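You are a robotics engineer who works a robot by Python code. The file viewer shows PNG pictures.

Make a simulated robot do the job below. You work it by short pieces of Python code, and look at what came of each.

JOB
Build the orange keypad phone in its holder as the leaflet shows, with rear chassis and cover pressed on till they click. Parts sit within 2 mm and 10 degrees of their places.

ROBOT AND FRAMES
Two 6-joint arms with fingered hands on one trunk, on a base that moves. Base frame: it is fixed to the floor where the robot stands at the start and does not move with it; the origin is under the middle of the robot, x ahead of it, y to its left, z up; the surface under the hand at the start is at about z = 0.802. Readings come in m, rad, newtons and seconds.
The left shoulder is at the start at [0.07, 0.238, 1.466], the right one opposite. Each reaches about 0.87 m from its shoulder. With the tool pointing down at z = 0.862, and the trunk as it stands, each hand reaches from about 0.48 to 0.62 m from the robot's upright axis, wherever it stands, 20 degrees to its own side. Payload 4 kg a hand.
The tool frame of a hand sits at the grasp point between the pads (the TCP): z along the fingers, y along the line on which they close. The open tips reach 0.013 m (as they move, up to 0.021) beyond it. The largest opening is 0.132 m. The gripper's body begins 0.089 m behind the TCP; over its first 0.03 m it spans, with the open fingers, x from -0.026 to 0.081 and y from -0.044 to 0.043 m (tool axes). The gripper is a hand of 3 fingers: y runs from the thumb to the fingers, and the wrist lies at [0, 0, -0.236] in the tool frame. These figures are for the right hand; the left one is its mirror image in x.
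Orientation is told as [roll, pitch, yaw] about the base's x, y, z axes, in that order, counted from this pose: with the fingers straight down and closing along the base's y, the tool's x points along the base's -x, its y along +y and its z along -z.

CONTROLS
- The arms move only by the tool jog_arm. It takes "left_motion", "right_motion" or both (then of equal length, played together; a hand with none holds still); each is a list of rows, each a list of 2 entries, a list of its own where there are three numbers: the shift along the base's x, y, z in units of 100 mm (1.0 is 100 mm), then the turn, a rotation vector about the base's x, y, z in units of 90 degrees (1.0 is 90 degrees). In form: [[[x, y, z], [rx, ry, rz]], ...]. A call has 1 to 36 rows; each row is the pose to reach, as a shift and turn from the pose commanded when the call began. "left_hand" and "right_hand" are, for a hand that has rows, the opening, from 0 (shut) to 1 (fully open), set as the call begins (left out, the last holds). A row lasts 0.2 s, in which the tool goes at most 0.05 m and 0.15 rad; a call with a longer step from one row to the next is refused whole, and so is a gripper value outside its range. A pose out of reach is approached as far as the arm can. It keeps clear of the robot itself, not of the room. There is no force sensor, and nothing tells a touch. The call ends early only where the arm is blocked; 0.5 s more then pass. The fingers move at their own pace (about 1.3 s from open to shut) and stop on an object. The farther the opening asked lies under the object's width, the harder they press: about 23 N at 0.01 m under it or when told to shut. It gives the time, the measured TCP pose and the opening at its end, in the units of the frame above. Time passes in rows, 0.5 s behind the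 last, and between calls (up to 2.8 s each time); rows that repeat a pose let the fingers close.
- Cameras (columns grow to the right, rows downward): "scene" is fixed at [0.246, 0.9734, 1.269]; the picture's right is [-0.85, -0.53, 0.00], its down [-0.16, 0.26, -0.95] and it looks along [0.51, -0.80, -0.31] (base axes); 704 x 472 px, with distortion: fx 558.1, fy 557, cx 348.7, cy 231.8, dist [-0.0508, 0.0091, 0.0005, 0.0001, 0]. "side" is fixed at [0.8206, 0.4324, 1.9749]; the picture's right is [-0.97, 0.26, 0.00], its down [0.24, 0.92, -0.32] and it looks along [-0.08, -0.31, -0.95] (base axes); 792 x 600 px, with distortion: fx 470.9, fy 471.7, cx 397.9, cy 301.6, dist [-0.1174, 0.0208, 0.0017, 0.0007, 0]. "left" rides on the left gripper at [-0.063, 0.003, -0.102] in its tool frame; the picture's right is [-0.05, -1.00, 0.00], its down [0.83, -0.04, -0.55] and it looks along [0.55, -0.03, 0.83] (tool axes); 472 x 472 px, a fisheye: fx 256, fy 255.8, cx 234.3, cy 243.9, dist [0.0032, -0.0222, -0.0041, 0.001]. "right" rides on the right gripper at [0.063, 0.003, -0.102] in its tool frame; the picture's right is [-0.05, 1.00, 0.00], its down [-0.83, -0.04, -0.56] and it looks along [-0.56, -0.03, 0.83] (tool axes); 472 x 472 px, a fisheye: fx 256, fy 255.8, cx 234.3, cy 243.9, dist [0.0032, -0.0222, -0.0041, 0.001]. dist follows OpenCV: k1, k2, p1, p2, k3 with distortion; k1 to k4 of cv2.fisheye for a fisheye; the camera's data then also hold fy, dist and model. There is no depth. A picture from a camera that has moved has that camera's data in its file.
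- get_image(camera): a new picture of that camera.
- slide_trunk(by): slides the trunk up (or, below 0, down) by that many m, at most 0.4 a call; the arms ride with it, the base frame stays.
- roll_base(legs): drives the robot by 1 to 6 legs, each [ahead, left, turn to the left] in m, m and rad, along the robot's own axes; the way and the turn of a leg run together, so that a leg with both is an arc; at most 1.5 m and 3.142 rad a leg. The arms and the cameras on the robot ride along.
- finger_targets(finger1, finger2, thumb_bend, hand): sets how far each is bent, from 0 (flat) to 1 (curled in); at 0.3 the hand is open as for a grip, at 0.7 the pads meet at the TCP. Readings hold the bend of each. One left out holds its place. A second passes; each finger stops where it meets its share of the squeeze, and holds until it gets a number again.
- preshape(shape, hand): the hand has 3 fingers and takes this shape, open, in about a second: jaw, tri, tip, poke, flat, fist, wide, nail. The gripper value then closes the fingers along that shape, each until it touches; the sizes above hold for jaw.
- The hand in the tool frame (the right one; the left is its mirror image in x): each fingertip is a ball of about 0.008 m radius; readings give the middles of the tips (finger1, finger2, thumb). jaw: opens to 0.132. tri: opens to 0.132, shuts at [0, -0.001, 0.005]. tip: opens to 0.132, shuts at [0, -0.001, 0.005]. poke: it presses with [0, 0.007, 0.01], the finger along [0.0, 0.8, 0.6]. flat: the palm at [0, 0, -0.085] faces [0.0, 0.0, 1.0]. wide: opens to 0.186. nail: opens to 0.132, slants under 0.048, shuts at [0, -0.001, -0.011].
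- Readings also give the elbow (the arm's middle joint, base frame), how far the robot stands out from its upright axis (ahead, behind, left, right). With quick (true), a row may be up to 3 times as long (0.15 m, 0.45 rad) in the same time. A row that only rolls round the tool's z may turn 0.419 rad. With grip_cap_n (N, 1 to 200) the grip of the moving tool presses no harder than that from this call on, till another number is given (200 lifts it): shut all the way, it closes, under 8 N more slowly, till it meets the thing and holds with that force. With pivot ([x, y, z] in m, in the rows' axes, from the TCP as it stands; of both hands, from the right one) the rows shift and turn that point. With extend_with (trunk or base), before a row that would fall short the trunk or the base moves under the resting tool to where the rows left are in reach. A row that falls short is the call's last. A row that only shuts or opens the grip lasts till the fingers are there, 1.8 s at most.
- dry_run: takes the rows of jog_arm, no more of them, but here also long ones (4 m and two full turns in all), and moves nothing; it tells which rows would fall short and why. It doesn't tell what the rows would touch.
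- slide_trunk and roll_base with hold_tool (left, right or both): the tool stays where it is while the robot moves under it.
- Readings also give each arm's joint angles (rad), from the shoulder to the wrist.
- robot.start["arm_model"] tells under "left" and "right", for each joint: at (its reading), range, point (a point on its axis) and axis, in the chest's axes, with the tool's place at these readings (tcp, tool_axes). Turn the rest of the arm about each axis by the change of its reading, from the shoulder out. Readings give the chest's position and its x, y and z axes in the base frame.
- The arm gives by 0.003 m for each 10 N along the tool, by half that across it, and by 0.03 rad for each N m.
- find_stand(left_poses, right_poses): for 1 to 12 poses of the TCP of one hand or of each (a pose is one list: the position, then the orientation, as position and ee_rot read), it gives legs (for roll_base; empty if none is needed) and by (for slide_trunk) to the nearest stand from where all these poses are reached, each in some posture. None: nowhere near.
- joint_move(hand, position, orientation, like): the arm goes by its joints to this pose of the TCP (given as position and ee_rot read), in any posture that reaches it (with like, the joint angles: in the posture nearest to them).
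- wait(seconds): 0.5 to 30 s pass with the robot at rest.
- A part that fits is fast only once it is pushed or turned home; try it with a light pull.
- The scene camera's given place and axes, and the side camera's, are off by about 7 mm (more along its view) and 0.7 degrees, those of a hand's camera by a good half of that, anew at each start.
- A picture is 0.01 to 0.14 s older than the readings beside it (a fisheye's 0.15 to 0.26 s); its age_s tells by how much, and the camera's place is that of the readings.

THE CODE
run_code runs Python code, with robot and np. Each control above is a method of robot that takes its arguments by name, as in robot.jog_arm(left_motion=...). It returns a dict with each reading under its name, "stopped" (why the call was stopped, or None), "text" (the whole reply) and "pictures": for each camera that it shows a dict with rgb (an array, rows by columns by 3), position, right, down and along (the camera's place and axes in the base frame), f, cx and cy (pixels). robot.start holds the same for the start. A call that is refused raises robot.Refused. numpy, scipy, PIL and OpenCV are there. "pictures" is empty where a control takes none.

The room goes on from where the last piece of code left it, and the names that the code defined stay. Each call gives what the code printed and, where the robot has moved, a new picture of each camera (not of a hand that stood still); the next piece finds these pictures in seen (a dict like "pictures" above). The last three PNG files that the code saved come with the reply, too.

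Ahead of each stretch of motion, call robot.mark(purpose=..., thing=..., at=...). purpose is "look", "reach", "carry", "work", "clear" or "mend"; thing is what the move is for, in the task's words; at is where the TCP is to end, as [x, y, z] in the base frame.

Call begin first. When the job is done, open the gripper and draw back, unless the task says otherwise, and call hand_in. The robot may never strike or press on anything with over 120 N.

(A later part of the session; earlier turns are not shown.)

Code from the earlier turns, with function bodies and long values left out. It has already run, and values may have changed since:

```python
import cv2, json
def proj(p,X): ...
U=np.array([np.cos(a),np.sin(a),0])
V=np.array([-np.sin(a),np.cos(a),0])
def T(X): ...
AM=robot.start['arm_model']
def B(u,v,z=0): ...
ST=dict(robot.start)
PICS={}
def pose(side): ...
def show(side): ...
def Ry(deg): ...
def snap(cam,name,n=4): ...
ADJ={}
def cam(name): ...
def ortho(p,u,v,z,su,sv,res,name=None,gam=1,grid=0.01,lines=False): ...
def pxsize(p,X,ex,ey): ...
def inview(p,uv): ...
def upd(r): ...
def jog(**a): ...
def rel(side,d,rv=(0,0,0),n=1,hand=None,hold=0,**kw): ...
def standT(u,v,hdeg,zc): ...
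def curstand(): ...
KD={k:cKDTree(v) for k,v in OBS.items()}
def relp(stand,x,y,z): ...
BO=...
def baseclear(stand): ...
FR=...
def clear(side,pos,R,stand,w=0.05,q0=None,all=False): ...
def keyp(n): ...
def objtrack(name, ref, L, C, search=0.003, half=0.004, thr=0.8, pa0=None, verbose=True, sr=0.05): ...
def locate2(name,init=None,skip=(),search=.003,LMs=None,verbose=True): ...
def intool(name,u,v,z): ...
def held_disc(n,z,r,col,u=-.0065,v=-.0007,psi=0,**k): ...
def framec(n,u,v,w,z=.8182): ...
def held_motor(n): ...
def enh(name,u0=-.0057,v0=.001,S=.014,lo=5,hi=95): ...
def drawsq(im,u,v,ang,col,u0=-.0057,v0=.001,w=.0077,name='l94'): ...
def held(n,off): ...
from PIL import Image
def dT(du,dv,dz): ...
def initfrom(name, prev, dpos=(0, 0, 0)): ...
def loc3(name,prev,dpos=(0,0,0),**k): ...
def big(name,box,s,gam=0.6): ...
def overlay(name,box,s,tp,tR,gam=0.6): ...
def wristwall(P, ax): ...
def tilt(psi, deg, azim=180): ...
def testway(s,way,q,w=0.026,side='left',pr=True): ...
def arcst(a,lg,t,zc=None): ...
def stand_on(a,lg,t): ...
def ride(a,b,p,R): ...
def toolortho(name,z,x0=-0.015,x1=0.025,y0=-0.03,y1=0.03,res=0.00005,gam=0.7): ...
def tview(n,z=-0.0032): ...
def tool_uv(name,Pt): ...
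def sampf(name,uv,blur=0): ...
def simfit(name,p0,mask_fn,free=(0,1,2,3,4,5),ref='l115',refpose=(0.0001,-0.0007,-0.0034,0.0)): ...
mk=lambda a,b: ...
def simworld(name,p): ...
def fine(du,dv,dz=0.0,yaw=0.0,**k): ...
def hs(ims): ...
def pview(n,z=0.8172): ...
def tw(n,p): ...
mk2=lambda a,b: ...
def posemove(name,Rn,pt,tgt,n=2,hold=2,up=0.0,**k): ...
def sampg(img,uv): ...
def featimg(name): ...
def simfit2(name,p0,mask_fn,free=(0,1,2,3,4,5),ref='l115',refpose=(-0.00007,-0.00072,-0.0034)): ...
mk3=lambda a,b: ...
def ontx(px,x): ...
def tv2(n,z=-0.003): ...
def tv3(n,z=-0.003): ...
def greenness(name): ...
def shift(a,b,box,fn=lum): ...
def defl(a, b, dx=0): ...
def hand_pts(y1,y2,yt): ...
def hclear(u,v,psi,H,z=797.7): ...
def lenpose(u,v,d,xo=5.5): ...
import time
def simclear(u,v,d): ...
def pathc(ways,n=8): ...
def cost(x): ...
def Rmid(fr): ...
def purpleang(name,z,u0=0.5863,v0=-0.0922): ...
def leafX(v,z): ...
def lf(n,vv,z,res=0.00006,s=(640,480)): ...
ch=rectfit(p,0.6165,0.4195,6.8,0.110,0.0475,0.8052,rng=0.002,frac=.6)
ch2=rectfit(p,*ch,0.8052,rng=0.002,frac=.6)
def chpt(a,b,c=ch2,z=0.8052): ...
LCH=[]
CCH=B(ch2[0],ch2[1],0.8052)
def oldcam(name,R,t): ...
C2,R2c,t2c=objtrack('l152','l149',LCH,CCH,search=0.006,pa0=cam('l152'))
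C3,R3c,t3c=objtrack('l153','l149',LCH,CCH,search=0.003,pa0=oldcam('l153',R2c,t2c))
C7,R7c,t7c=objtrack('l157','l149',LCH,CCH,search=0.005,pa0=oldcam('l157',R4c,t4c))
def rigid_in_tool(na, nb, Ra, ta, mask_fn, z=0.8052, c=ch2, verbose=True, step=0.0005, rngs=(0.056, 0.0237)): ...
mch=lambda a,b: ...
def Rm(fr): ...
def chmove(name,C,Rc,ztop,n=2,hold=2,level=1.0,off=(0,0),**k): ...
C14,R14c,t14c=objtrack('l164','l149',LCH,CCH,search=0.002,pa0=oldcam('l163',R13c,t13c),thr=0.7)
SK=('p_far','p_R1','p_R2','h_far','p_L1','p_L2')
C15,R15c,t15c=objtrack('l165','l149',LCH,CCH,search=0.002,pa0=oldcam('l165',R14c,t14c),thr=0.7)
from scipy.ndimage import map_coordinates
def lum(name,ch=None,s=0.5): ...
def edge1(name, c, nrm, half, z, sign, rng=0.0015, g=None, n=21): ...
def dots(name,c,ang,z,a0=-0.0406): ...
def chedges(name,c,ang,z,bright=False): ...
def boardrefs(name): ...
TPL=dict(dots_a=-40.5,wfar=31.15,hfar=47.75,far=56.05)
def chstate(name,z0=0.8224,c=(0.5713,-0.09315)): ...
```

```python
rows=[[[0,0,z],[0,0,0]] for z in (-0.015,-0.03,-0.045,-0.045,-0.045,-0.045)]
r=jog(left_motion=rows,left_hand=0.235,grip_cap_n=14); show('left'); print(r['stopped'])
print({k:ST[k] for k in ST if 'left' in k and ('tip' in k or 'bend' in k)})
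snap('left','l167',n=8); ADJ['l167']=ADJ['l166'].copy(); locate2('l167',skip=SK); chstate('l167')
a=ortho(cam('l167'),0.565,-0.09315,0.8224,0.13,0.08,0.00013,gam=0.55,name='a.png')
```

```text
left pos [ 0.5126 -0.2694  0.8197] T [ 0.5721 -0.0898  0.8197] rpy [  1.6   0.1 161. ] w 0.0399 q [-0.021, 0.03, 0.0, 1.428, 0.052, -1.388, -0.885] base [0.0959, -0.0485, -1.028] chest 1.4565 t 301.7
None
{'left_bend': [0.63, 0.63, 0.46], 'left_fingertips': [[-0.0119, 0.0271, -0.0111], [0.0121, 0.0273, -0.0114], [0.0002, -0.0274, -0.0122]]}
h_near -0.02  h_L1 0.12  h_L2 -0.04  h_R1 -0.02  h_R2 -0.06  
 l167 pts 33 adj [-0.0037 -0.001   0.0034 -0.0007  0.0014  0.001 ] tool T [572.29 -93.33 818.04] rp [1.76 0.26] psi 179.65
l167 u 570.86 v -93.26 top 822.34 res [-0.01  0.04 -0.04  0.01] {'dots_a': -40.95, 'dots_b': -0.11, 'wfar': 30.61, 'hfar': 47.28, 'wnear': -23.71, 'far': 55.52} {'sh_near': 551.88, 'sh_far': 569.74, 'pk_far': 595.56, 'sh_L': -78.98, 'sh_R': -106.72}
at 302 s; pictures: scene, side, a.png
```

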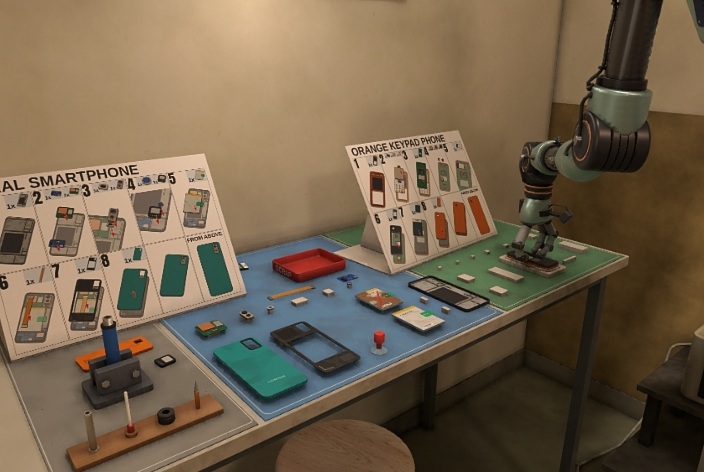

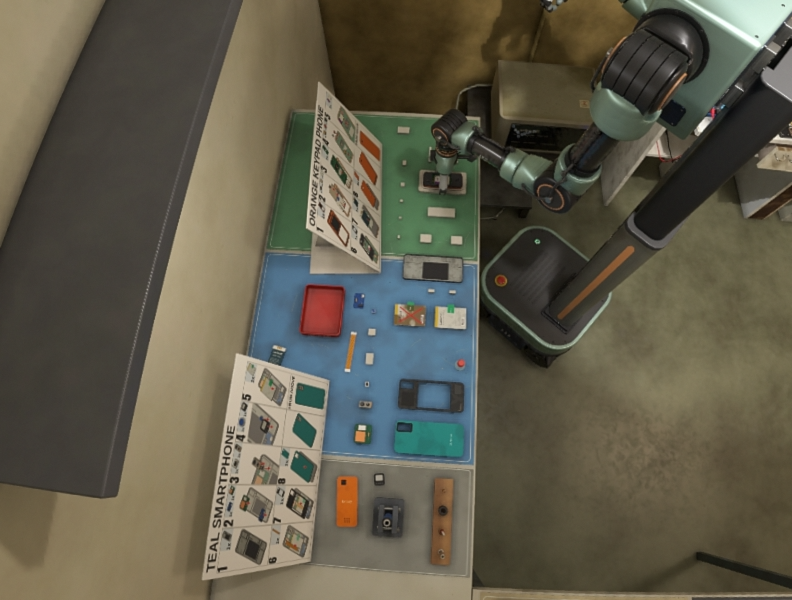

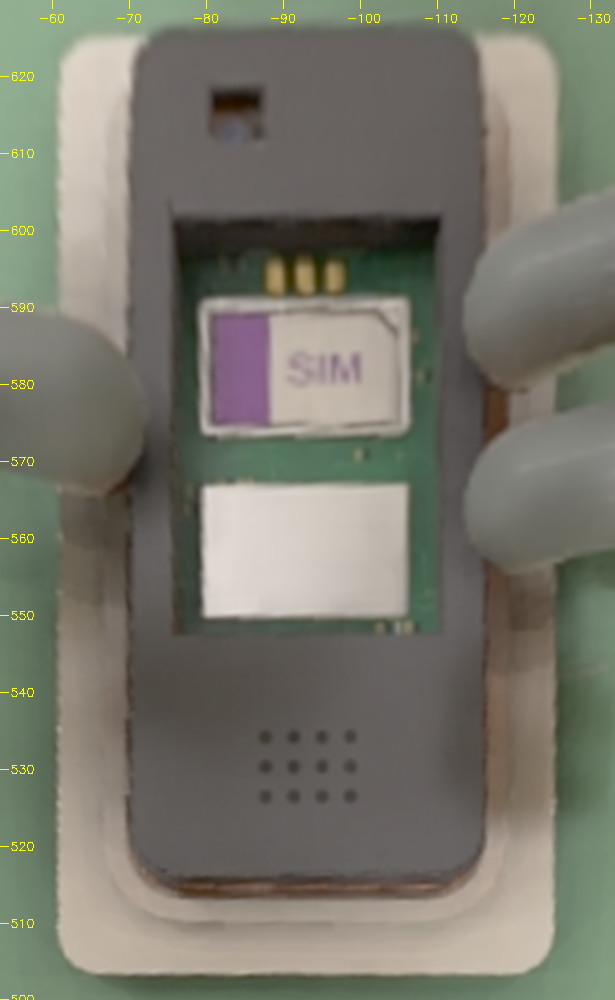

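```python
rows=[[[0,0,z],[0,0,0]] for z in (-0.015,-0.03,-0.045,-0.045,-0.045)]
r=jog(left_motion=rows,grip_cap_n=20); show('left'); print(r['stopped'])
print({k:ST[k] for k in ST if 'left' in k and ('tip' in k or 'bend' in k)})
snap('left','l168',n=8); ADJ['l168']=ADJ['l167'].copy(); locate2('l168',skip=SK); chstate('l168')
a=ortho(cam('l168'),0.565,-0.09315,0.8224,0.13,0.08,0.00013,gam=0.55,name='a.png')
```

```text
left pos [ 0.5125 -0.2705  0.8183] T [ 0.5723 -0.0909  0.8183] rpy [  1.9   0.5 161. ] w 0.0405 q [-0.019, 0.03, 0.0, 1.421, 0.054, -1.377, -0.885] base [0.0959, -0.0484, -1.028] chest 1.4569 t 302.8
None
{'left_bend': [0.63, 0.63, 0.45], 'left_fingertips': [[-0.0122, 0.0285, -0.0121], [0.0121, 0.0273, -0.0114], [0.0004, -0.0279, -0.0133]]}
h_near 0.01  h_L1 0.05  h_L2 -0.06  h_R1 -0.00  h_R2 -0.08  
 l168 pts 34 adj [-0.0033 -0.0016  0.0014  0.0007  0.0026 -0.0021] tool T [572.27 -93.5  817.34] rp [2.04 0.5 ] psi 179.64
l168 u 570.75 v -93.33 top 822.56 res [-0.01  0.08 -0.13  0.06] {'dots_a': -41.0, 'dots_b': -0.18, 'wfar': 30.68, 'hfar': 47.52, 'wnear': -23.76, 'far': 55.64} {'sh_near': 551.86, 'sh_far': 569.74, 'pk_far': 595.69, 'sh_L': -79.03, 'sh_R': -106.8}
at 303 s; pictures: scene, side, a.png
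```

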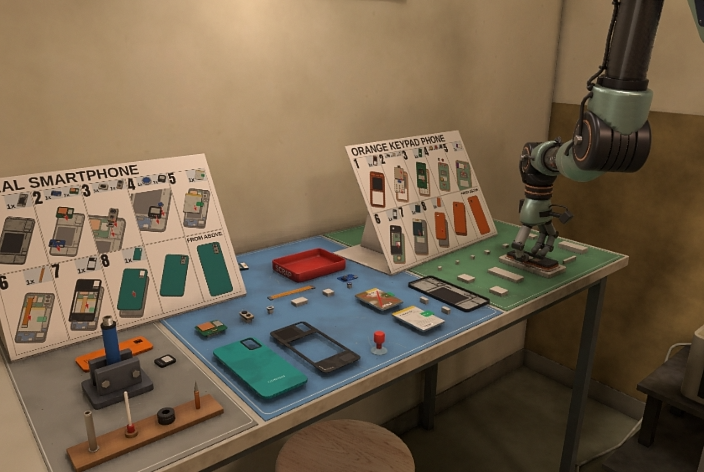

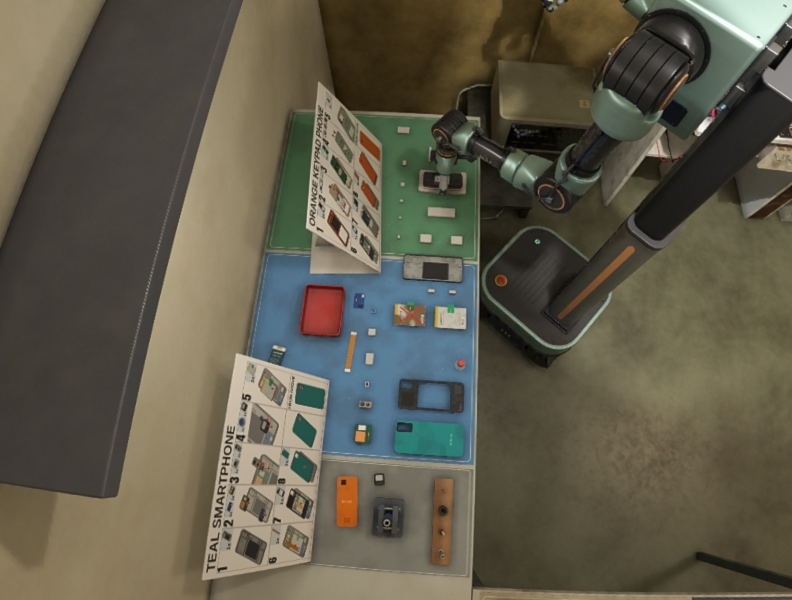

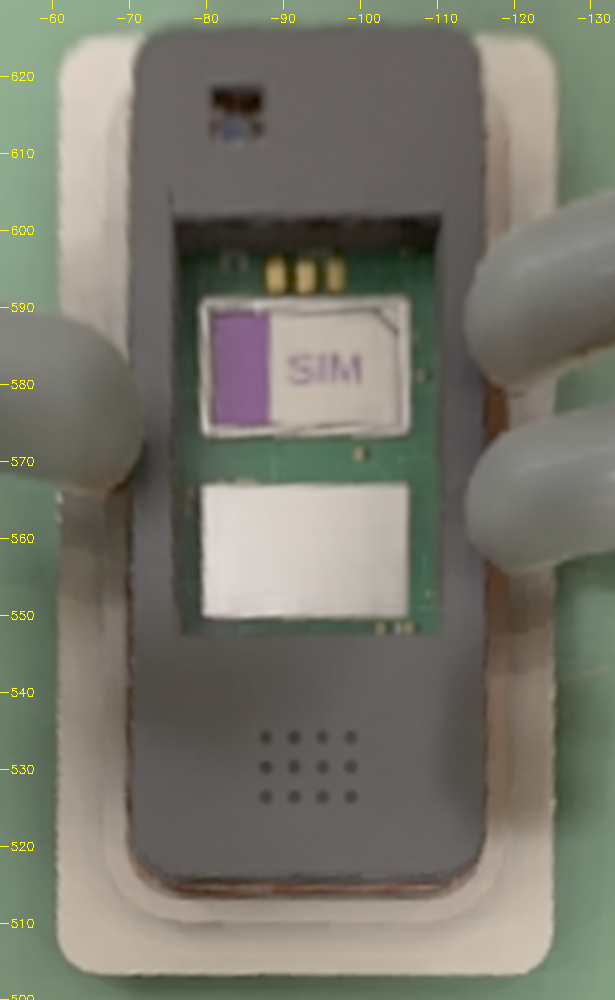

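```python
rows=[[[0,0,z],[0,0,0]] for z in (0.04,0.08,0.11,0.13,0.145,0.145,0.145)]
r=jog(left_motion=rows,grip_cap_n=6); show('left'); print(r['stopped'])
print({k:ST[k] for k in ST if 'left' in k and ('tip' in k or 'bend' in k)})
snap('left','l169',n=8); ADJ['l169']=ADJ['l166'].copy(); locate2('l169',skip=SK+('p_near',))
C19,R19c,t19c=objtrack('l169','l149',LCH,CCH,search=0.004,pa0=oldcam('l165',R15c,t15c),thr=0.7)
a=np.hstack([ortho(cam(n),0.565,-0.09315,0.8224,0.135,0.08,0.00014,gam=0.55) for n in('l168','l169')]); Image.fromarray(a).save('a.png')
```

```text
left pos [ 0.5135 -0.2707  0.8207] T [ 0.5733 -0.0908  0.8207] rpy [  1.6   0.  161. ] w 0.0391 q [-0.026, 0.03, 0.0, 1.449, 0.052, -1.403, -0.883] base [0.096, -0.0485, -1.028] chest 1.4555 t 304.4
None
{'left_bend': [0.62, 0.62, 0.46], 'left_fingertips': [[-0.0122, 0.0279, -0.0108], [0.0114, 0.0276, -0.0112], [0.0001, -0.0282, -0.0127]]}
h_near -0.16  h_L1 0.05  h_L2 -0.01  h_R1 0.01  h_R2 0.08  
 l169 pts 26 adj [-0.0043 -0.      0.002   0.0001  0.002  -0.0017] tool T [572.89 -93.05 821.35] rp [ 1.76 -0.02] psi 179.69
l169 n 19 med 0.13 centre [571.66 -93.25 824.31] rot(u,v,z) [ 0.15  1.37 -6.81] in tool [-1.23  0.3  -2.96]
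at 304 s; pictures: scene, left, side, a.png
```

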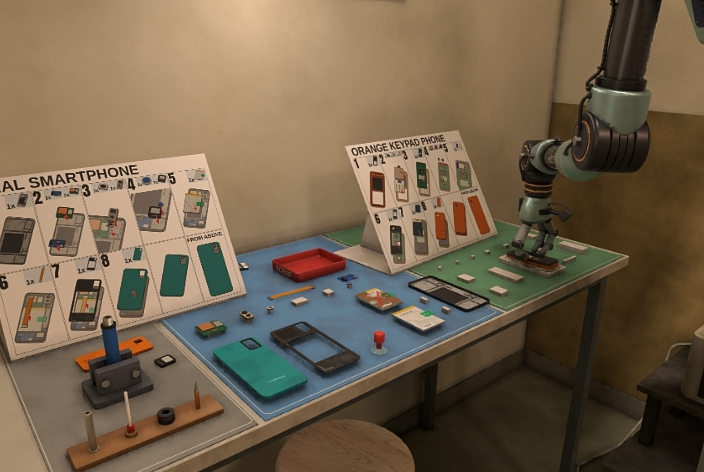

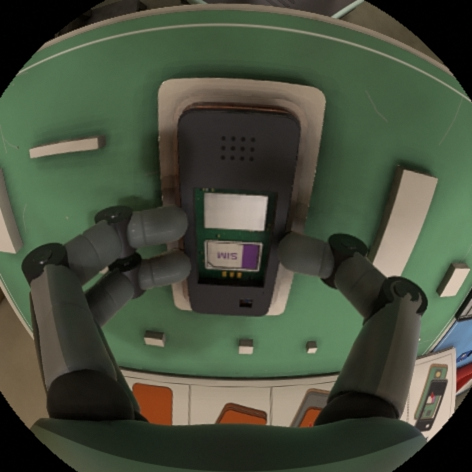

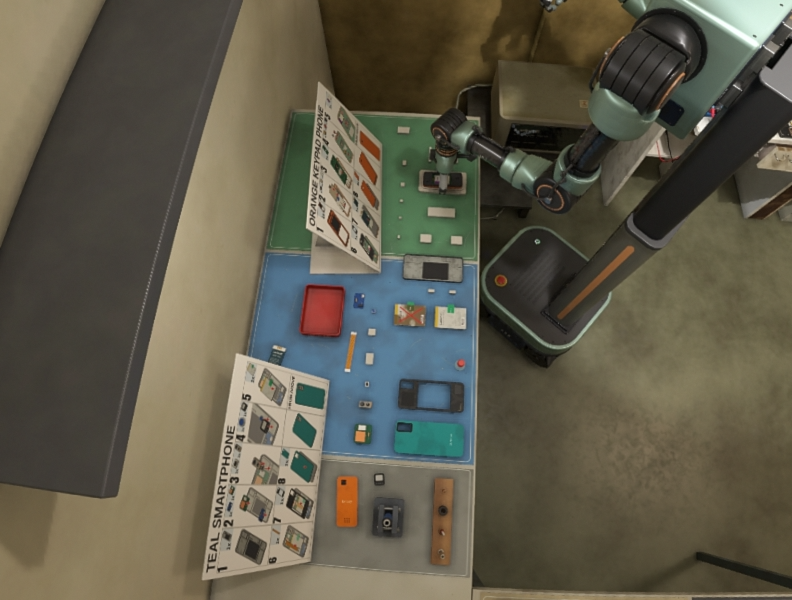

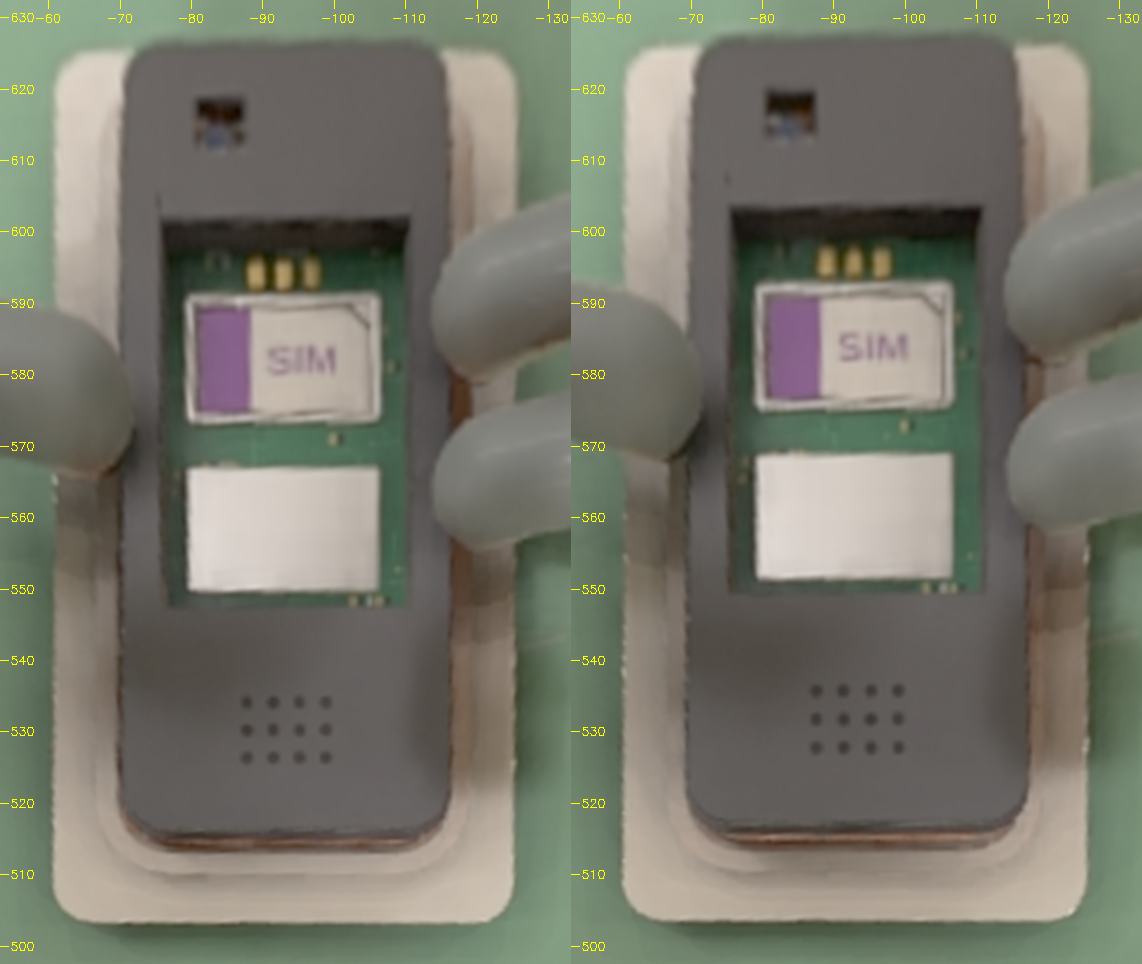

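```python
rows=[[(dT(-0.0003*f,0,-0.0042*f)/0.1).tolist(),[0,0,0]] for f in (0.5,1,1)]
r=jog(left_motion=rows); show('left')
robot.mark(purpose='clear',thing='rear chassis',at=B(0.5725,-0.093,0.85).tolist())
r=rel('left',[0,0,0],n=1,hand=0.345,hold=2)
snap('left','l170',n=8); ADJ['l170']=ADJ['l166'].copy(); locate2('l170',skip=SK); chstate('l170')
a=np.hstack([ortho(cam(n),0.565,-0.09315,0.8224,0.135,0.08,0.00014,gam=0.55) for n in('l166','l170')]); Image.fromarray(a).save('a.png')
```

```text
left pos [ 0.5127 -0.2705  0.8195] T [ 0.5725 -0.0908  0.8195] rpy [  1.6   0.1 161. ] w 0.0394 q [-0.023, 0.03, 0.0, 1.435, 0.052, -1.391, -0.883] base [0.0959, -0.0485, -1.028] chest 1.4576 t 305.1
left pos [ 0.515  -0.2705  0.817 ] T [ 0.5747 -0.0901  0.817 ] rpy [  1.7   0.1 161. ] w 0.0441 q [-0.021, 0.03, 0.0, 1.429, 0.052, -1.386, -0.885] base [0.096, -0.0485, -1.028] chest 1.4562 t 306.6
h_near -0.02  h_L1 0.06  h_L2 -0.03  h_R1 0.05  h_R2 -0.07  
 l170 pts 31 adj [-0.0035 -0.0008  0.0023 -0.0007  0.0039 -0.0004] tool T [574.59 -93.44 816.92] rp [1.86 0.21] psi 179.6
l170 u 570.70 v -93.29 top 822.59 res [-0.    0.01  0.03 -0.03] {'dots_a': -41.06, 'dots_b': -0.14, 'wfar': 30.72, 'hfar': 47.33, 'wnear': -23.75, 'far': 55.71} {'sh_near': 551.85, 'sh_far': 569.72, 'pk_far': 595.51, 'sh_L': -78.96, 'sh_R': -106.76}
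at 307 s; pictures: scene, left, side, a.png
```

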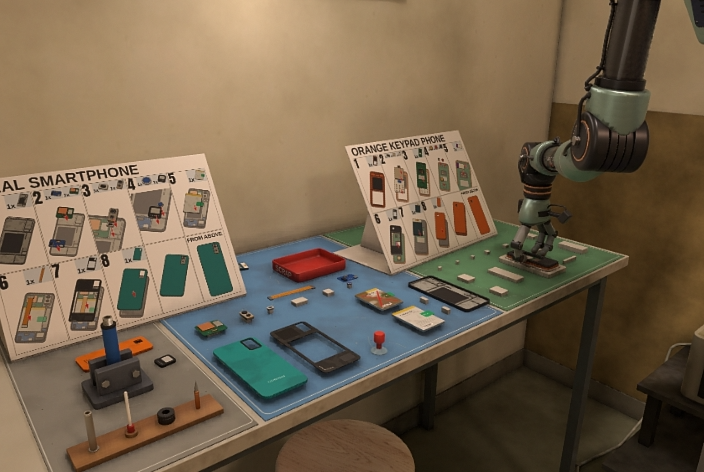

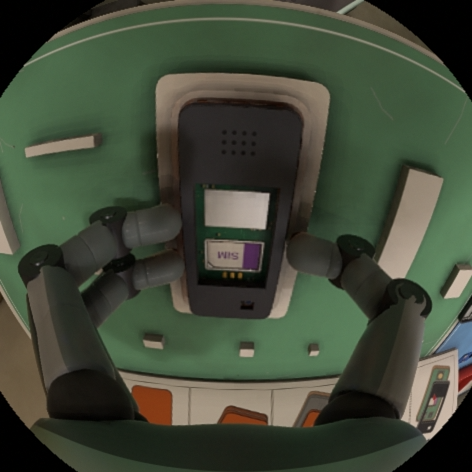

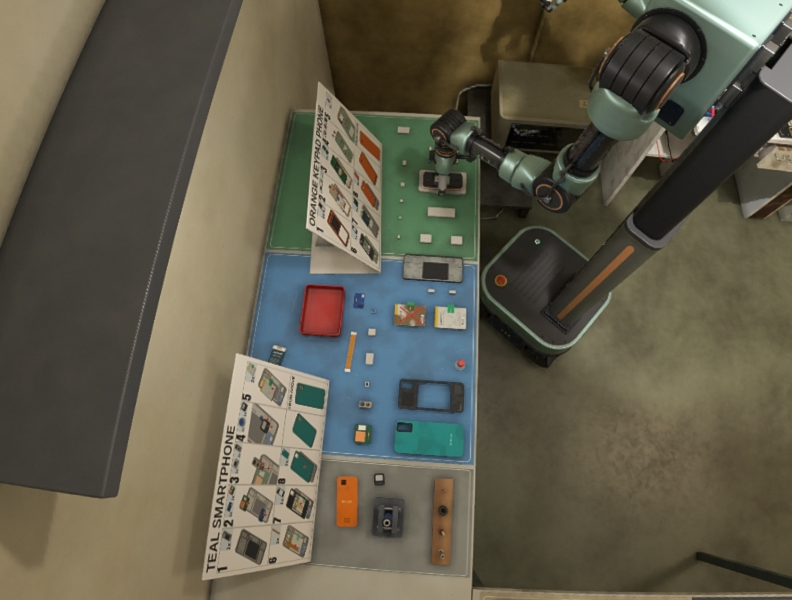

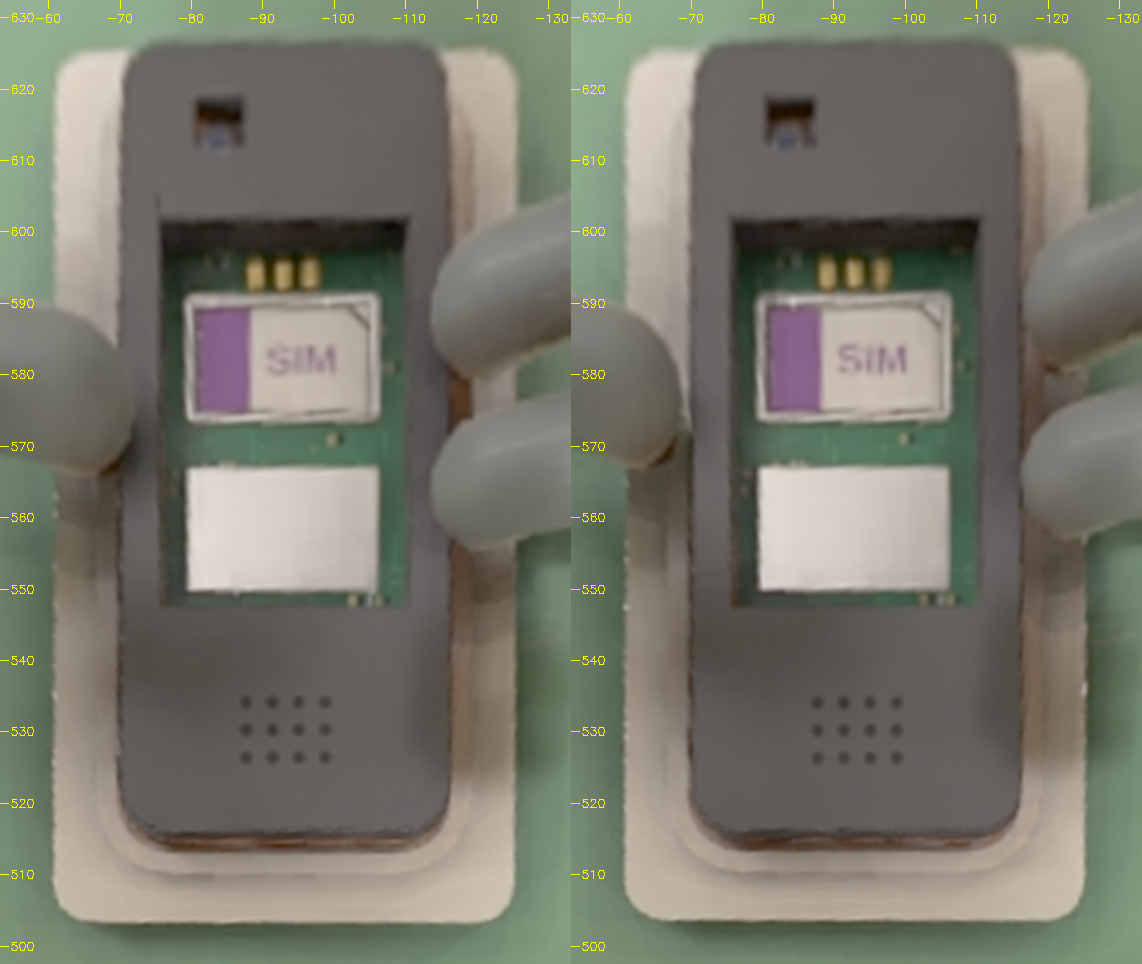

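```python
def bestviews(X,k=6):
    sc=[]
    for n,v in PICS.items():
        p=cam(n)
        if np.dot(X-p['position'],p['along'])>0.03 and inview(p,proj(p,X)):
            uv=proj(p,X)
            if v['cam'] in('left','right') and uv[1]>412: continue
            sc.append((round(pxsize(p,X,U,V)[1]*1000,2),n))
    sc.sort(); return sc[:k]
print(bestviews(B(0.974,0.451,0.805),14)); print(bestviews(B(0.762,0.782,0.805),14))
ims=[]
for a,n in bestviews(B(0.974,0.451,0.805),8):
    o=ortho(cam(n),0.965,0.451,0.805,0.14,0.14,0.00045,gam=0.6,grid=0.02); cv2.putText(o,n,(40,60),0,.7,(255,0,0),2); ims.append(o)
Image.fromarray(np.vstack([np.hstack(ims[:4]),np.hstack(ims[4:])])).save('a.png')
ims=[]
for a,n in bestviews(B(0.762,0.782,0.805),6):
    o=ortho(cam(n),0.75,0.782,0.805,0.2,0.2,0.0005,gam=0.7,grid=0.02); cv2.putText(o,n,(40,60),0,.7,(255,0,0),2); ims.append(o)
Image.fromarray(np.vstack([np.hstack(ims[:3]),np.hstack(ims[3:])])).save('b.png')
```

```text
[(np.float64(1.26), 'l40'), (np.float64(1.26), 'l41'), (np.float64(1.31), 'l45'), (np.float64(1.37), 'l42'), (np.float64(1.4), 'l105'), (np.float64(1.4), 'l105b'), (np.float64(1.45), 'l111'), (np.float64(1.46), 'l43'), (np.float64(1.46), 'l44'), (np.float64(1.52), 'l39'), (np.float64(1.75), 'l38'), (np.float64(2.7), 's105'), (np.float64(2.7), 's113'), (np.float64(2.7), 's2')]
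[(np.float64(2.36), 's105'), (np.float64(2.36), 's113'), (np.float64(2.36), 's2'), (np.float64(2.36), 's23'), (np.float64(2.36), 's3'), (np.float64(2.36), 's36'), (np.float64(2.36), 's37'), (np.float64(2.36), 's38'), (np.float64(2.36), 's3b'), (np.float64(2.36), 's3c'), (np.float64(2.36), 's52'), (np.float64(2.36), 's54'), (np.float64(2.36), 's55'), (np.float64(2.36), 's56')]
at 307 s; pictures: a.png, b.png
```

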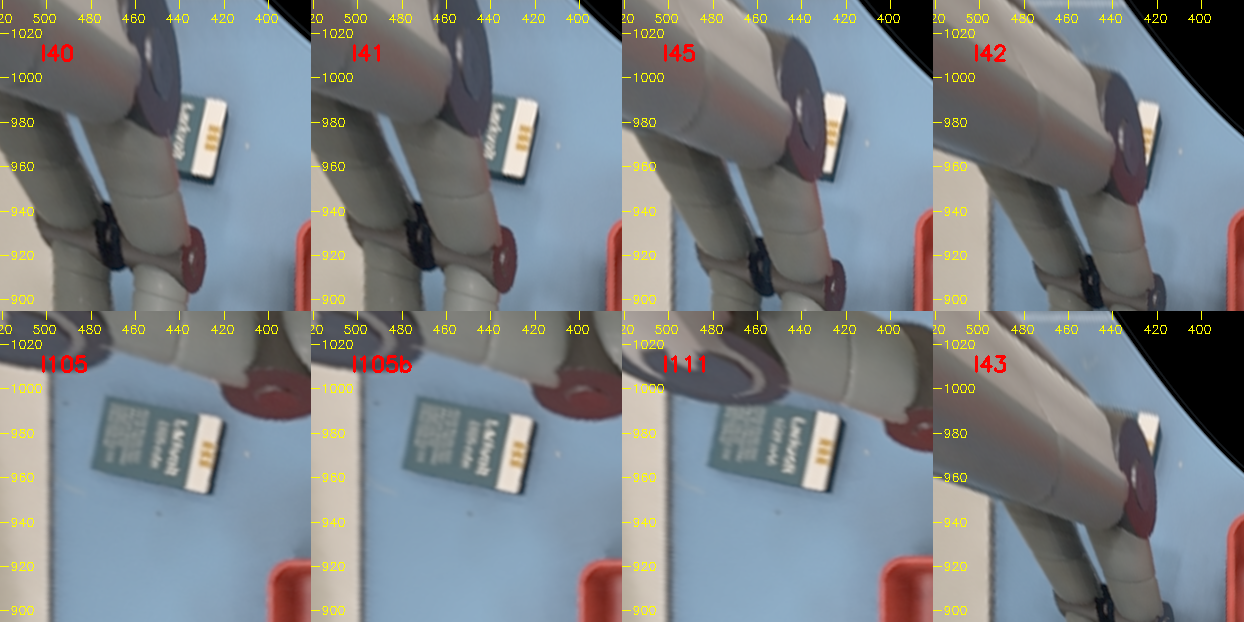

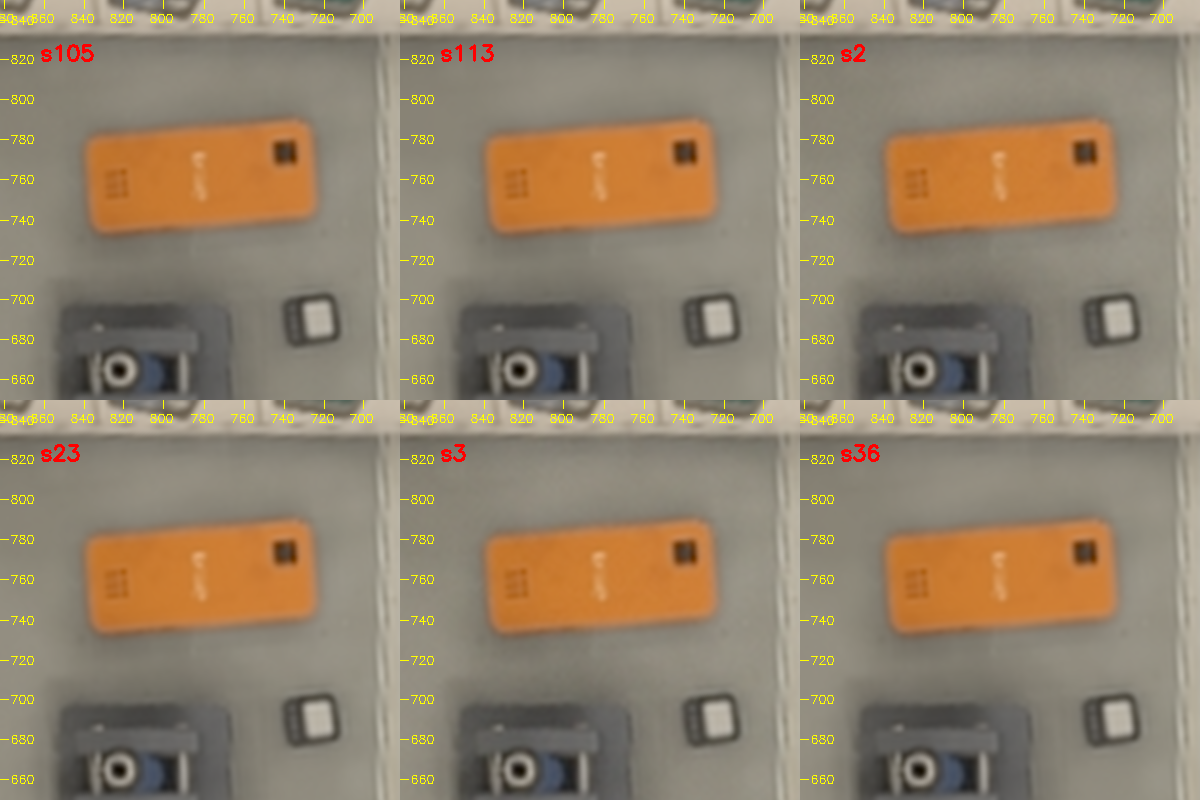

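```python
for k,t in KD.items(): print(k,t.data.min(0).round(3),t.data.max(0).round(3),len(t.data))
print(BO if len(str(BO))<1500 else {k:np.shape(v) for k,v in BO.items()}); print(FR); show('right'); print(ST['chest position'], [k for k in ST])
```

```text
orange [ 0.724 -0.219  0.8  ] [0.91  0.213 1.066] 14872
orange_back [ 0.72  -0.219  0.803] [0.951 0.22  1.018] 14194
teal [0.832 0.5   0.8  ] [0.983 0.93  1.065] 8502
teal_side [0.832 0.5   0.8  ] [1.02  0.5   1.065] 975
wall [ 1.061 -0.9    0.8  ] [1.061 1.2   1.6  ] 47520
shelf [ 0.87 -0.9   1.55] [1.06 0.9  1.55] 1708
vise [0.61  0.767 0.86 ] [0.697 0.852 0.935] 156
tray [0.82  0.245 0.826] [0.925 0.385 0.826] 285
tools [0.49 0.72 0.88] [0.54 0.92 0.88] 216
suction [0.51 0.45 0.8 ] [0.51 0.45 0.84] 5
leftfurn [-0.3   0.93  0.  ] [0.46 0.93 1.  ] 2080
rwall [-0.3  -0.88  0.  ] [ 1.06 -0.88  1.6 ] 2585
[('leg', 0.483, -0.302, 0), ('leg', 0.483, -0.272, 0), ('leg', 0.513, -0.302, 0), ('leg', 0.513, -0.272, 0), ('stool', 0.56, 0.181, 0.016), ('stool', 0.847, 0.29, 0.016), ('stool', 0.738, 0.577, 0.016), ('stool', 0.451, 0.468, 0.016), ('stool', 0.578, 0.222, 0.016), ('stool', 0.49, 0.45, 0.016), ('stool', 0.535, 0.335, 0.016), ('step', np.float64(0.12), -0.43, 0), ('step', np.float64(0.16), -0.43, 0), ('step', np.float64(0.2), -0.43, 0), ('step', np.float64(0.24000000000000002), -0.43, 0), ('step', np.float64(0.28), -0.43, 0), ('step', np.float64(0.32000000000000006), -0.43, 0), ('step', np.float64(0.36000000000000004), -0.43, 0), ('step', np.float64(0.4), -0.43, 0), ('step', np.float64(0.44000000000000006), -0.43, 0), ('lleg', 0.5, 0.93, 0.03)]
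[[0.02  0.035]
 [0.045 0.036]
 [0.07  0.038]
 [0.095 0.031]
 [0.12  0.031]
 [0.15  0.033]
 [0.18  0.045]
 [0.22  0.052]
 [0.26  0.05 ]
 [0.31  0.058]]
right pos [ 0.0749 -0.6363  1.0313] T [ 0.276  -0.5782  1.0313] rpy [  0.1   0.1 -70.4] w 0.0127 q [0.288, 0.274, 0.0, 1.695, 0.286, -1.976, -1.333] base [0.096, -0.0485, -1.028] chest 1.4562 t 306.6
[0.0965, -0.0535, 1.4562] ['stopped', 'text', 'time', 'left_position', 'left_ee_rot', 'left_width', 'left_shape', 'left_bend', 'left_fingertips', 'left_joint angles', 'left_elbow', 'right_position', 'right_ee_rot', 'right_width', 'right_shape', 'right_bend', 'right_fingertips', 'right_joint angles', 'right_elbow', 'trunk travel left (down, up)', 'robot x, y, heading', 'stands out', 'chest position', 'chest axes', 'pictures', 'arm_model', 'taken', "right joints allow a turn about the tool's z of", "left joints allow a turn about the tool's z of"]
at 307 s; pictures: none, as the robot has not moved
```

```python
def as_cam(name,ref):
    PICS['tmp']=dict(PICS[ref],fl=PICS[name]['fl'],rgb=PICS[name]['rgb']); ADJ['tmp']=ADJ[ref].copy(); return 'tmp'
for n in ['l156','l159','l160','l161','l162','l163','l164','l165','l169']:
    m=as_cam(n,'l163'); E=chedges(m,(0.5712,-0.0924),-0.1,0.8245); cp=T(cam(m)['position'])*1e3
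    D=dots(m,(0.5712,-0.0924),-0.1,0.8245); sc=np.sqrt(((D-D.mean(0))**2).sum(1).mean())*1e3
    A=np.array([[1,(571.2+TPL[k]-cp[0])/(cp[2]-824.5)] for k in('dots_a','wfar','far')]); s=np.linalg.lstsq(A,np.array([E[k]-TPL[k] for k in('dots_a','wfar','far')]),rcond=None)[0]
    print(n,PICS[n]['st']['time'],{k:float(v) for k,v in E.items()},'du,dz',s.round(2),round(sc,3),PICS[n]['st']['left_width'])
PICS.pop('tmp'); ADJ.pop('tmp')
```

```text
l156 284.6 {'dots_a': -40.32, 'dots_b': 0.03, 'wfar': 31.98, 'hfar': 49.24, 'wnear': -22.89, 'far': 57.13} du,dz [-0.02  0.92] 5.223 0.0384
l159 289.8 {'dots_a': -40.22, 'dots_b': -0.48, 'wfar': 32.02, 'hfar': 49.0, 'wnear': -22.75, 'far': 56.94} du,dz [0.16 0.67] 5.25 0.0393
l160 291.1 {'dots_a': -40.28, 'dots_b': -0.41, 'wfar': 31.87, 'hfar': 48.96, 'wnear': -22.84, 'far': 56.78} du,dz [0.12 0.56] 5.237 0.0392
l161 295.1 {'dots_a': -40.42, 'dots_b': 0.1, 'wfar': 31.35, 'hfar': 48.87, 'wnear': -21.34, 'far': 56.2} du,dz [0.07 0.09] 5.225 0.039
l162 296.0 {'dots_a': -40.43, 'dots_b': 0.05, 'wfar': 31.37, 'hfar': 48.3, 'wnear': -23.6, 'far': 56.23} du,dz [0.05 0.13] 5.215 0.039
l163 297.1 {'dots_a': -40.45, 'dots_b': 0.06, 'wfar': 31.34, 'hfar': 48.27, 'wnear': -23.86, 'far': 56.21} du,dz [0.03 0.13] 5.215 0.039
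l164 298.2 {'dots_a': -40.42, 'dots_b': 0.2, 'wfar': 31.66, 'hfar': 48.5, 'wnear': -23.3, 'far': 56.67} du,dz [-0.03  0.56] 5.228 0.0391
l165 299.3 {'dots_a': -40.38, 'dots_b': 0.31, 'wfar': 32.0, 'hfar': 48.84, 'wnear': -22.94, 'far': 57.16} du,dz [-0.1   1.02] 5.24 0.0393
l169 304.4 {'dots_a': -40.28, 'dots_b': 0.07, 'wfar': 30.56, 'hfar': 46.37, 'wnear': -22.88, 'far': 54.47} du,dz [ 0.66 -1.69] 5.28 0.0391
at 307 s; pictures: none, as the robot has not moved
```

```python
print(np.array(AM['left']['range']).round(2), ST['trunk travel left (down, up)'], ST['stands out'])
qn=np.array([-0.3,0.4,0,1.2,0.4,-1.0,0.0])
PB=B(0.973,0.446,0.797); RB=Ry(-100); PH=B(0.578,-0.0933,0.819); RH=Ry(0)
def quickreach(s,p,R):
    sh=relp(s,0.07,0.238,s[3]+0.01); return np.linalg.norm(p-R[:,2]*0.236-sh)
print('shoulder-wrist now',quickreach(curstand(),*pose('left')))
pr0,Rr0=pose('right'); c0=curstand()
def rightclear(s):
    p,R=ride(c0,s,pr0,Rr0); c,q,e=clear('right',p,R,s,0.013,np.array(ST['right_joint angles'])); return round(float(p[2]),3),c,T(p)[:2].round(2)
t0=time.time(); res=[]
for zc in (1.2,1.27,1.35,1.43):
  for u in np.arange(0.10,0.42,0.04):
    for v in np.arange(-0.05,0.66,0.05):
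      for h in range(-90,21,10):
        s=standT(u,v,h,zc); bc=baseclear(s)
        if bc[1]<0.02: continue
        d1=quickreach(s,PB,RB); d2=quickreach(s,PH,RH)
        if d1>0.635: continue
        res.append((zc,round(u,2),round(v,2),h,round(d1,3),round(d2,3),bc[1]))
print(len(res),time.time()-t0)
both=[r_ for r_ in res if r_[5]<0.635]; print(len(both)); print(both[:60])
```

```text
[[-1.15  2.97]
 [-0.4   2.57]
 [ 0.    0.  ]
 [ 0.03  2.51]
 [-2.86  2.86]
 [-2.01  2.01]
 [-3.    3.  ]] [-0.902, 0.038] [0.529, 0.266, 0.312, 0.392]
shoulder-wrist now 0.5300165568910574
233 0.37932586669921875
218
[(1.2, np.float64(0.14), np.float64(0.25), -60, np.float64(0.633), np.float64(0.473), 0.109), (1.2, np.float64(0.14), np.float64(0.3), -70, np.float64(0.625), np.float64(0.477), 0.112), (1.2, np.float64(0.14), np.float64(0.3), -60, np.float64(0.624), np.float64(0.517), 0.114), (1.2, np.float64(0.14), np.float64(0.3), -50, np.float64(0.633), np.float64(0.558), 0.091), (1.2, np.float64(0.14), np.float64(0.35), -80, np.float64(0.625), np.float64(0.483), 0.089), (1.2, np.float64(0.14), np.float64(0.35), -70, np.float64(0.617), np.float64(0.52), 0.095), (1.2, np.float64(0.14), np.float64(0.35), -60, np.float64(0.619), np.float64(0.561), 0.09), (1.2, np.float64(0.14), np.float64(0.35), -50, np.float64(0.631), np.float64(0.602), 0.075), (1.2, np.float64(0.14), np.float64(0.4), -90, np.float64(0.632), np.float64(0.493), 0.073), (1.2, np.float64(0.14), np.float64(0.4), -80, np.float64(0.617), np.float64(0.527), 0.08), (1.2, np.float64(0.14), np.float64(0.4), -70, np.float64(0.612), np.float64(0.565), 0.078), (1.2, np.float64(0.14), np.float64(0.4), -60, np.float64(0.618), np.float64(0.606), 0.065), (1.2, np.float64(0.14), np.float64(0.45), -90, np.float64(0.624), np.float64(0.537),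 0.073), (1.2, np.float64(0.14), np.float64(0.45), -80, np.float64(0.613), np.float64(0.572), 0.071), (1.2, np.float64(0.14), np.float64(0.45), -70, np.float64(0.612), np.float64(0.61), 0.06), (1.2, np.float64(0.14), np.float64(0.5), -90, np.float64(0.621), np.float64(0.581), 0.073), (1.2, np.float64(0.14), np.float64(0.5), -80, np.float64(0.613), np.float64(0.617), 0.063), (1.2, np.float64(0.14), np.float64(0.55), -90, np.float64(0.622), np.float64(0.627), 0.073), (1.2, np.float64(0.18), np.float64(0.15), -60, np.float64(0.626), np.float64(0.374), 0.107), (1.2, np.float64(0.18), np.float64(0.15), -50, np.float64(0.624), np.float64(0.413), 0.076), (1.2, np.float64(0.18), np.float64(0.15), -40, np.float64(0.633), np.float64(0.453), 0.059), (1.2, np.float64(0.18), np.float64(0.2), -70, np.float64(0.618), np.float64(0.377), 0.108), (1.2, np.float64(0.18), np.float64(0.2), -60, np.float64(0.609), np.float64(0.415), 0.082), (1.2, np.float64(0.18), np.float64(0.2), -50, np.float64(0.611), np.float64(0.455), 0.06), (1.2, np.float64(0.18), np.float64(0.2), -40, np.float64(0.622), np.float64(0.496), 0.062), (1.2, np.float64(0.18), np.float64(0.25), -80, np.float64(0.616), np.float64(0.383), 0.067), (1.2, np.float64(0.18), np.float64(0.25), -70, np.float64(0.601), np.float64(0.419), 0.091), (1.2, np.float64(0.18), np.float64(0.25), -60, np.float64(0.596), np.float64(0.458), 0.069), (1.2, np.float64(0.18), np.float64(0.25), -50, np.float64(0.601), np.float64(0.499), 0.065), (1.2, np.float64(0.18), np.float64(0.25), -40, np.float64(0.615), np.float64(0.54), 0.058), (1.2, np.float64(0.18), np.float64(0.3), -90, np.float64(0.621), np.float64(0.393), 0.033), (1.2, np.float64(0.18), np.float64(0.3), -80, np.float64(0.6), np.float64(0.425), 0.058), (1.2, np.float64(0.18), np.float64(0.3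), -70, np.float64(0.588), np.float64(0.462), 0.074), (1.2, np.float64(0.18), np.float64(0.3), -60, np.float64(0.586), np.float64(0.503), 0.075), (1.2, np.float64(0.18), np.float64(0.3), -50, np.float64(0.595), np.float64(0.544), 0.057), (1.2, np.float64(0.18), np.float64(0.3), -40, np.float64(0.613), np.float64(0.585), 0.035), (1.2, np.float64(0.18), np.float64(0.35), -90, np.float64(0.606), np.float64(0.435), 0.033), (1.2, np.float64(0.18), np.float64(0.35), -80, np.float64(0.588), np.float64(0.469), 0.049), (1.2, np.float64(0.18), np.float64(0.35), -70, np.float64(0.579), np.float64(0.507), 0.057), (1.2, np.float64(0.18), np.float64(0.35), -60, np.float64(0.581), np.float64(0.548), 0.056), (1.2, np.float64(0.18), np.float64(0.35), -50, np.float64(0.593), np.float64(0.59), 0.036), (1.2, np.float64(0.18), np.float64(0.35), -40, np.float64(0.614), np.float64(0.631), 0.027), (1.2, np.float64(0.18), np.float64(0.4), -90, np.float64(0.594), np.float64(0.478), 0.033), (1.2, np.float64(0.18), np.float64(0.4), -80, np.float64(0.579), np.float64(0.514), 0.041), (1.2, np.float64(0.18), np.float64(0.4), -70, np.float64(0.574), np.float64(0.553), 0.04), (1.2, np.float64(0.18), np.float64(0.4), -60, np.float64(0.58), np.float64(0.594), 0.031), (1.2, np.float64(0.18), np.float64(0.45), -90, np.float64(0.586), np.float64(0.523), 0.033), (1.2, np.float64(0.18), np.float64(0.45), -80, np.float64(0.575), np.float64(0.559), 0.032), (1.2, np.float64(0.18), np.float64(0.45), -70, np.float64(0.574), np.float64(0.599), 0.023), (1.2, np.float64(0.18), np.float64(0.5), -90, np.float64(0.583), np.float64(0.569), 0.033), (1.2, np.float64(0.18), np.float64(0.5), -80, np.float64(0.575), np.float64(0.606), 0.023), (1.2, np.float64(0.18), np.float64(0.55), -90, np.float64(0.584), np.float64(0.615),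 0.033), (1.2, np.float64(0.22), np.float64(0.05), -50, np.float64(0.629), np.float64(0.316), 0.107), (1.2, np.float64(0.22), np.float64(0.05), -40, np.float64(0.63), np.float64(0.355), 0.081), (1.2, np.float64(0.22), np.float64(0.1), -70, np.float64(0.629), np.float64(0.283), 0.109), (1.2, np.float64(0.22), np.float64(0.1), -60, np.float64(0.613), np.float64(0.318), 0.097), (1.2, np.float64(0.22), np.float64(0.1), -50, np.float64(0.607), np.float64(0.356), 0.075), (1.2, np.float64(0.22), np.float64(0.1), -40, np.float64(0.611), np.float64(0.395), 0.044), (1.2, np.float64(0.22), np.float64(0.1), -30, np.float64(0.625), np.float64(0.434), 0.027), (1.2, np.float64(0.22), np.float64(0.15), -80, np.float64(0.627), np.float64(0.288), 0.071)]
at 307 s; pictures: none, as the robot has not moved
```

```python
LO=np.array(AM['left']['range'])[:,0]; HI=np.array(AM['left']['range'])[:,1]
def jm(q):
    m=np.minimum(q-LO,HI-q); m[2]=9; m[1]=min(q[1]+0.15,HI[1]-q[1]); m[3]=min(q[3]-0.25,HI[3]-q[3]); return m.min()
def bestik(p,R,s,w=0.034,seeds=None):
    out=None
    for q0 in seeds or ([-0.3,0.5,0,1.0,0.5,-1.0,0],[-0.6,1.0,0,1.0,1.3,-0.7,0],[0.3,0.3,0,1.0,0.3,-1.3,1.5]):
        c,q,e=clear('left',p,R,s,w,np.array(q0,float),all=True)
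        if e<5e-4 and (out is None or jm(q)>jm(out[1])): out=(c,q,e)
        if out is not None and jm(out[1])>0.1: break
    return out
t0=time.time(); good=[]
for zc,u,v,h,d1,d2,bc in both:
    s=standT(u,v,h,zc); a=bestik(PB,RB,s)
    if a is None or jm(a[1])<0.05: continue
    b=bestik(PH,RH,s)
    cm=min([x[0] for k,x in a[0].items()]+[0.06])
    good.append((zc,u,v,h,round(jm(a[1]),2),cm,None if b is None else round(jm(b[1]),2),bc,a[0],a[1].round(2),None if b is None else b[1].round(2)))
print(len(good),time.time()-t0)
for g in sorted([g for g in good if g[6] is not None and g[6]>0.03],key=lambda g:-min(g[4],g[6]))[:30]: print([float(x) for x in g[:8]],{k:v for k,v in g[8].items() if v[0]<0.02},g[9],g[10])
```

```text
95 16.73329734802246
[1.2, 0.14, 0.45, -70.0, 0.55, 0.004, 0.13, 0.06] {'teal': (0.004, 12), 'teal_side': (0.004, 12)} [-0.09  1.31  0.    0.8   1.44 -1.32  0.28] [ 0.94 -0.02  0.    0.79 -0.01 -1.73  2.81]
[1.2, 0.14, 0.4, -70.0, 0.54, 0.004, 0.11, 0.078] {'teal': (0.004, 12), 'teal_side': (0.004, 12)} [-0.53  1.47  0.    0.79  1.9  -1.14  0.17] [ 0.73  0.01  0.    1.16  0.01 -1.9   2.79]
[1.27, 0.18, 0.35, -70.0, 0.24, 0.004, 0.11, 0.057] {'teal': (0.004, 12), 'teal_side': (0.004, 12)} [-0.91  1.46  0.    0.89  2.2  -0.86  0.07] [ 0.47 -0.04  0.    1.37 -0.04 -1.84  2.8 ]
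[1.27, 0.18, 0.5, -80.0, 0.22, 0.004, 0.1, 0.023] {'teal': (0.004, 12), 'teal_side': (0.004, 12)} [-0.94  1.49  0.    0.92  2.22 -0.84  0.28] [ 0.92  0.08  0.    0.59  0.05 -1.52  2.9 ]
[1.27, 0.18, 0.3, -70.0, 0.12, 0.004, 0.09, 0.074] {'teal': (0.004, 12), 'teal_side': (0.004, 12)} [-1.03  1.45  0.    0.81  2.39 -0.85 -0.11] [ 0.32  0.    0.    1.59  0.   -1.92  2.79]
[1.35, 0.22, 0.25, -70.0, 0.39, 0.004, 0.09, 0.054] {'teal': (0.004, 12), 'teal_side': (0.004, 12)} [-0.64  1.13  0.    0.64  1.94 -0.89 -0.16] [ 0.09 -0.06  0.    1.63 -0.06 -1.73  2.79]
[1.27, 0.18, 0.4, -70.0, 0.56, 0.004, 0.08, 0.04] {'teal': (0.004, 12), 'teal_side': (0.004, 12)} [-0.59  1.37  0.    0.93  1.81 -0.99  0.27] [ 0.64 -0.07  0.    1.09 -0.06 -1.74  2.82]
[1.27, 0.18, 0.45, -70.0, 0.68, 0.004, 0.06, 0.023] {'teal': (0.004, 12), 'teal_side': (0.004, 12)} [-0.29  1.25  0.    0.93  1.49 -1.15  0.38] [ 0.87 -0.09  0.    0.68 -0.06 -1.56  2.86]
[1.35, 0.22, 0.3, -70.0, 0.5, 0.004, 0.06, 0.037] {'teal': (0.004, 12), 'teal_side': (0.004, 12)} [-0.65  1.17  0.    0.79  1.84 -0.87  0.03] [ 0.25 -0.09  0.    1.44 -0.09 -1.69  2.8 ]
[1.35, 0.26, 0.15, -70.0, 0.3, 0.004, 0.05, 0.055] {'teal': (0.004, 12), 'teal_side': (0.004, 12)} [-0.85  1.08  0.    0.55  2.25 -0.85 -0.46] [-0.24 -0.1   0.    1.98 -0.1  -1.73  2.75]
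[1.27, 0.18, 0.25, -70.0, 0.23, 0.004, 0.04, 0.091] {'teal': (0.004, 12), 'teal_side': (0.004, 12)} [-0.92  1.35  0.    0.66  2.32 -0.94 -0.23] [ 0.18  0.06  0.    1.78  0.07 -1.97  2.81]
at 307 s; pictures: none, as the robot has not moved
```

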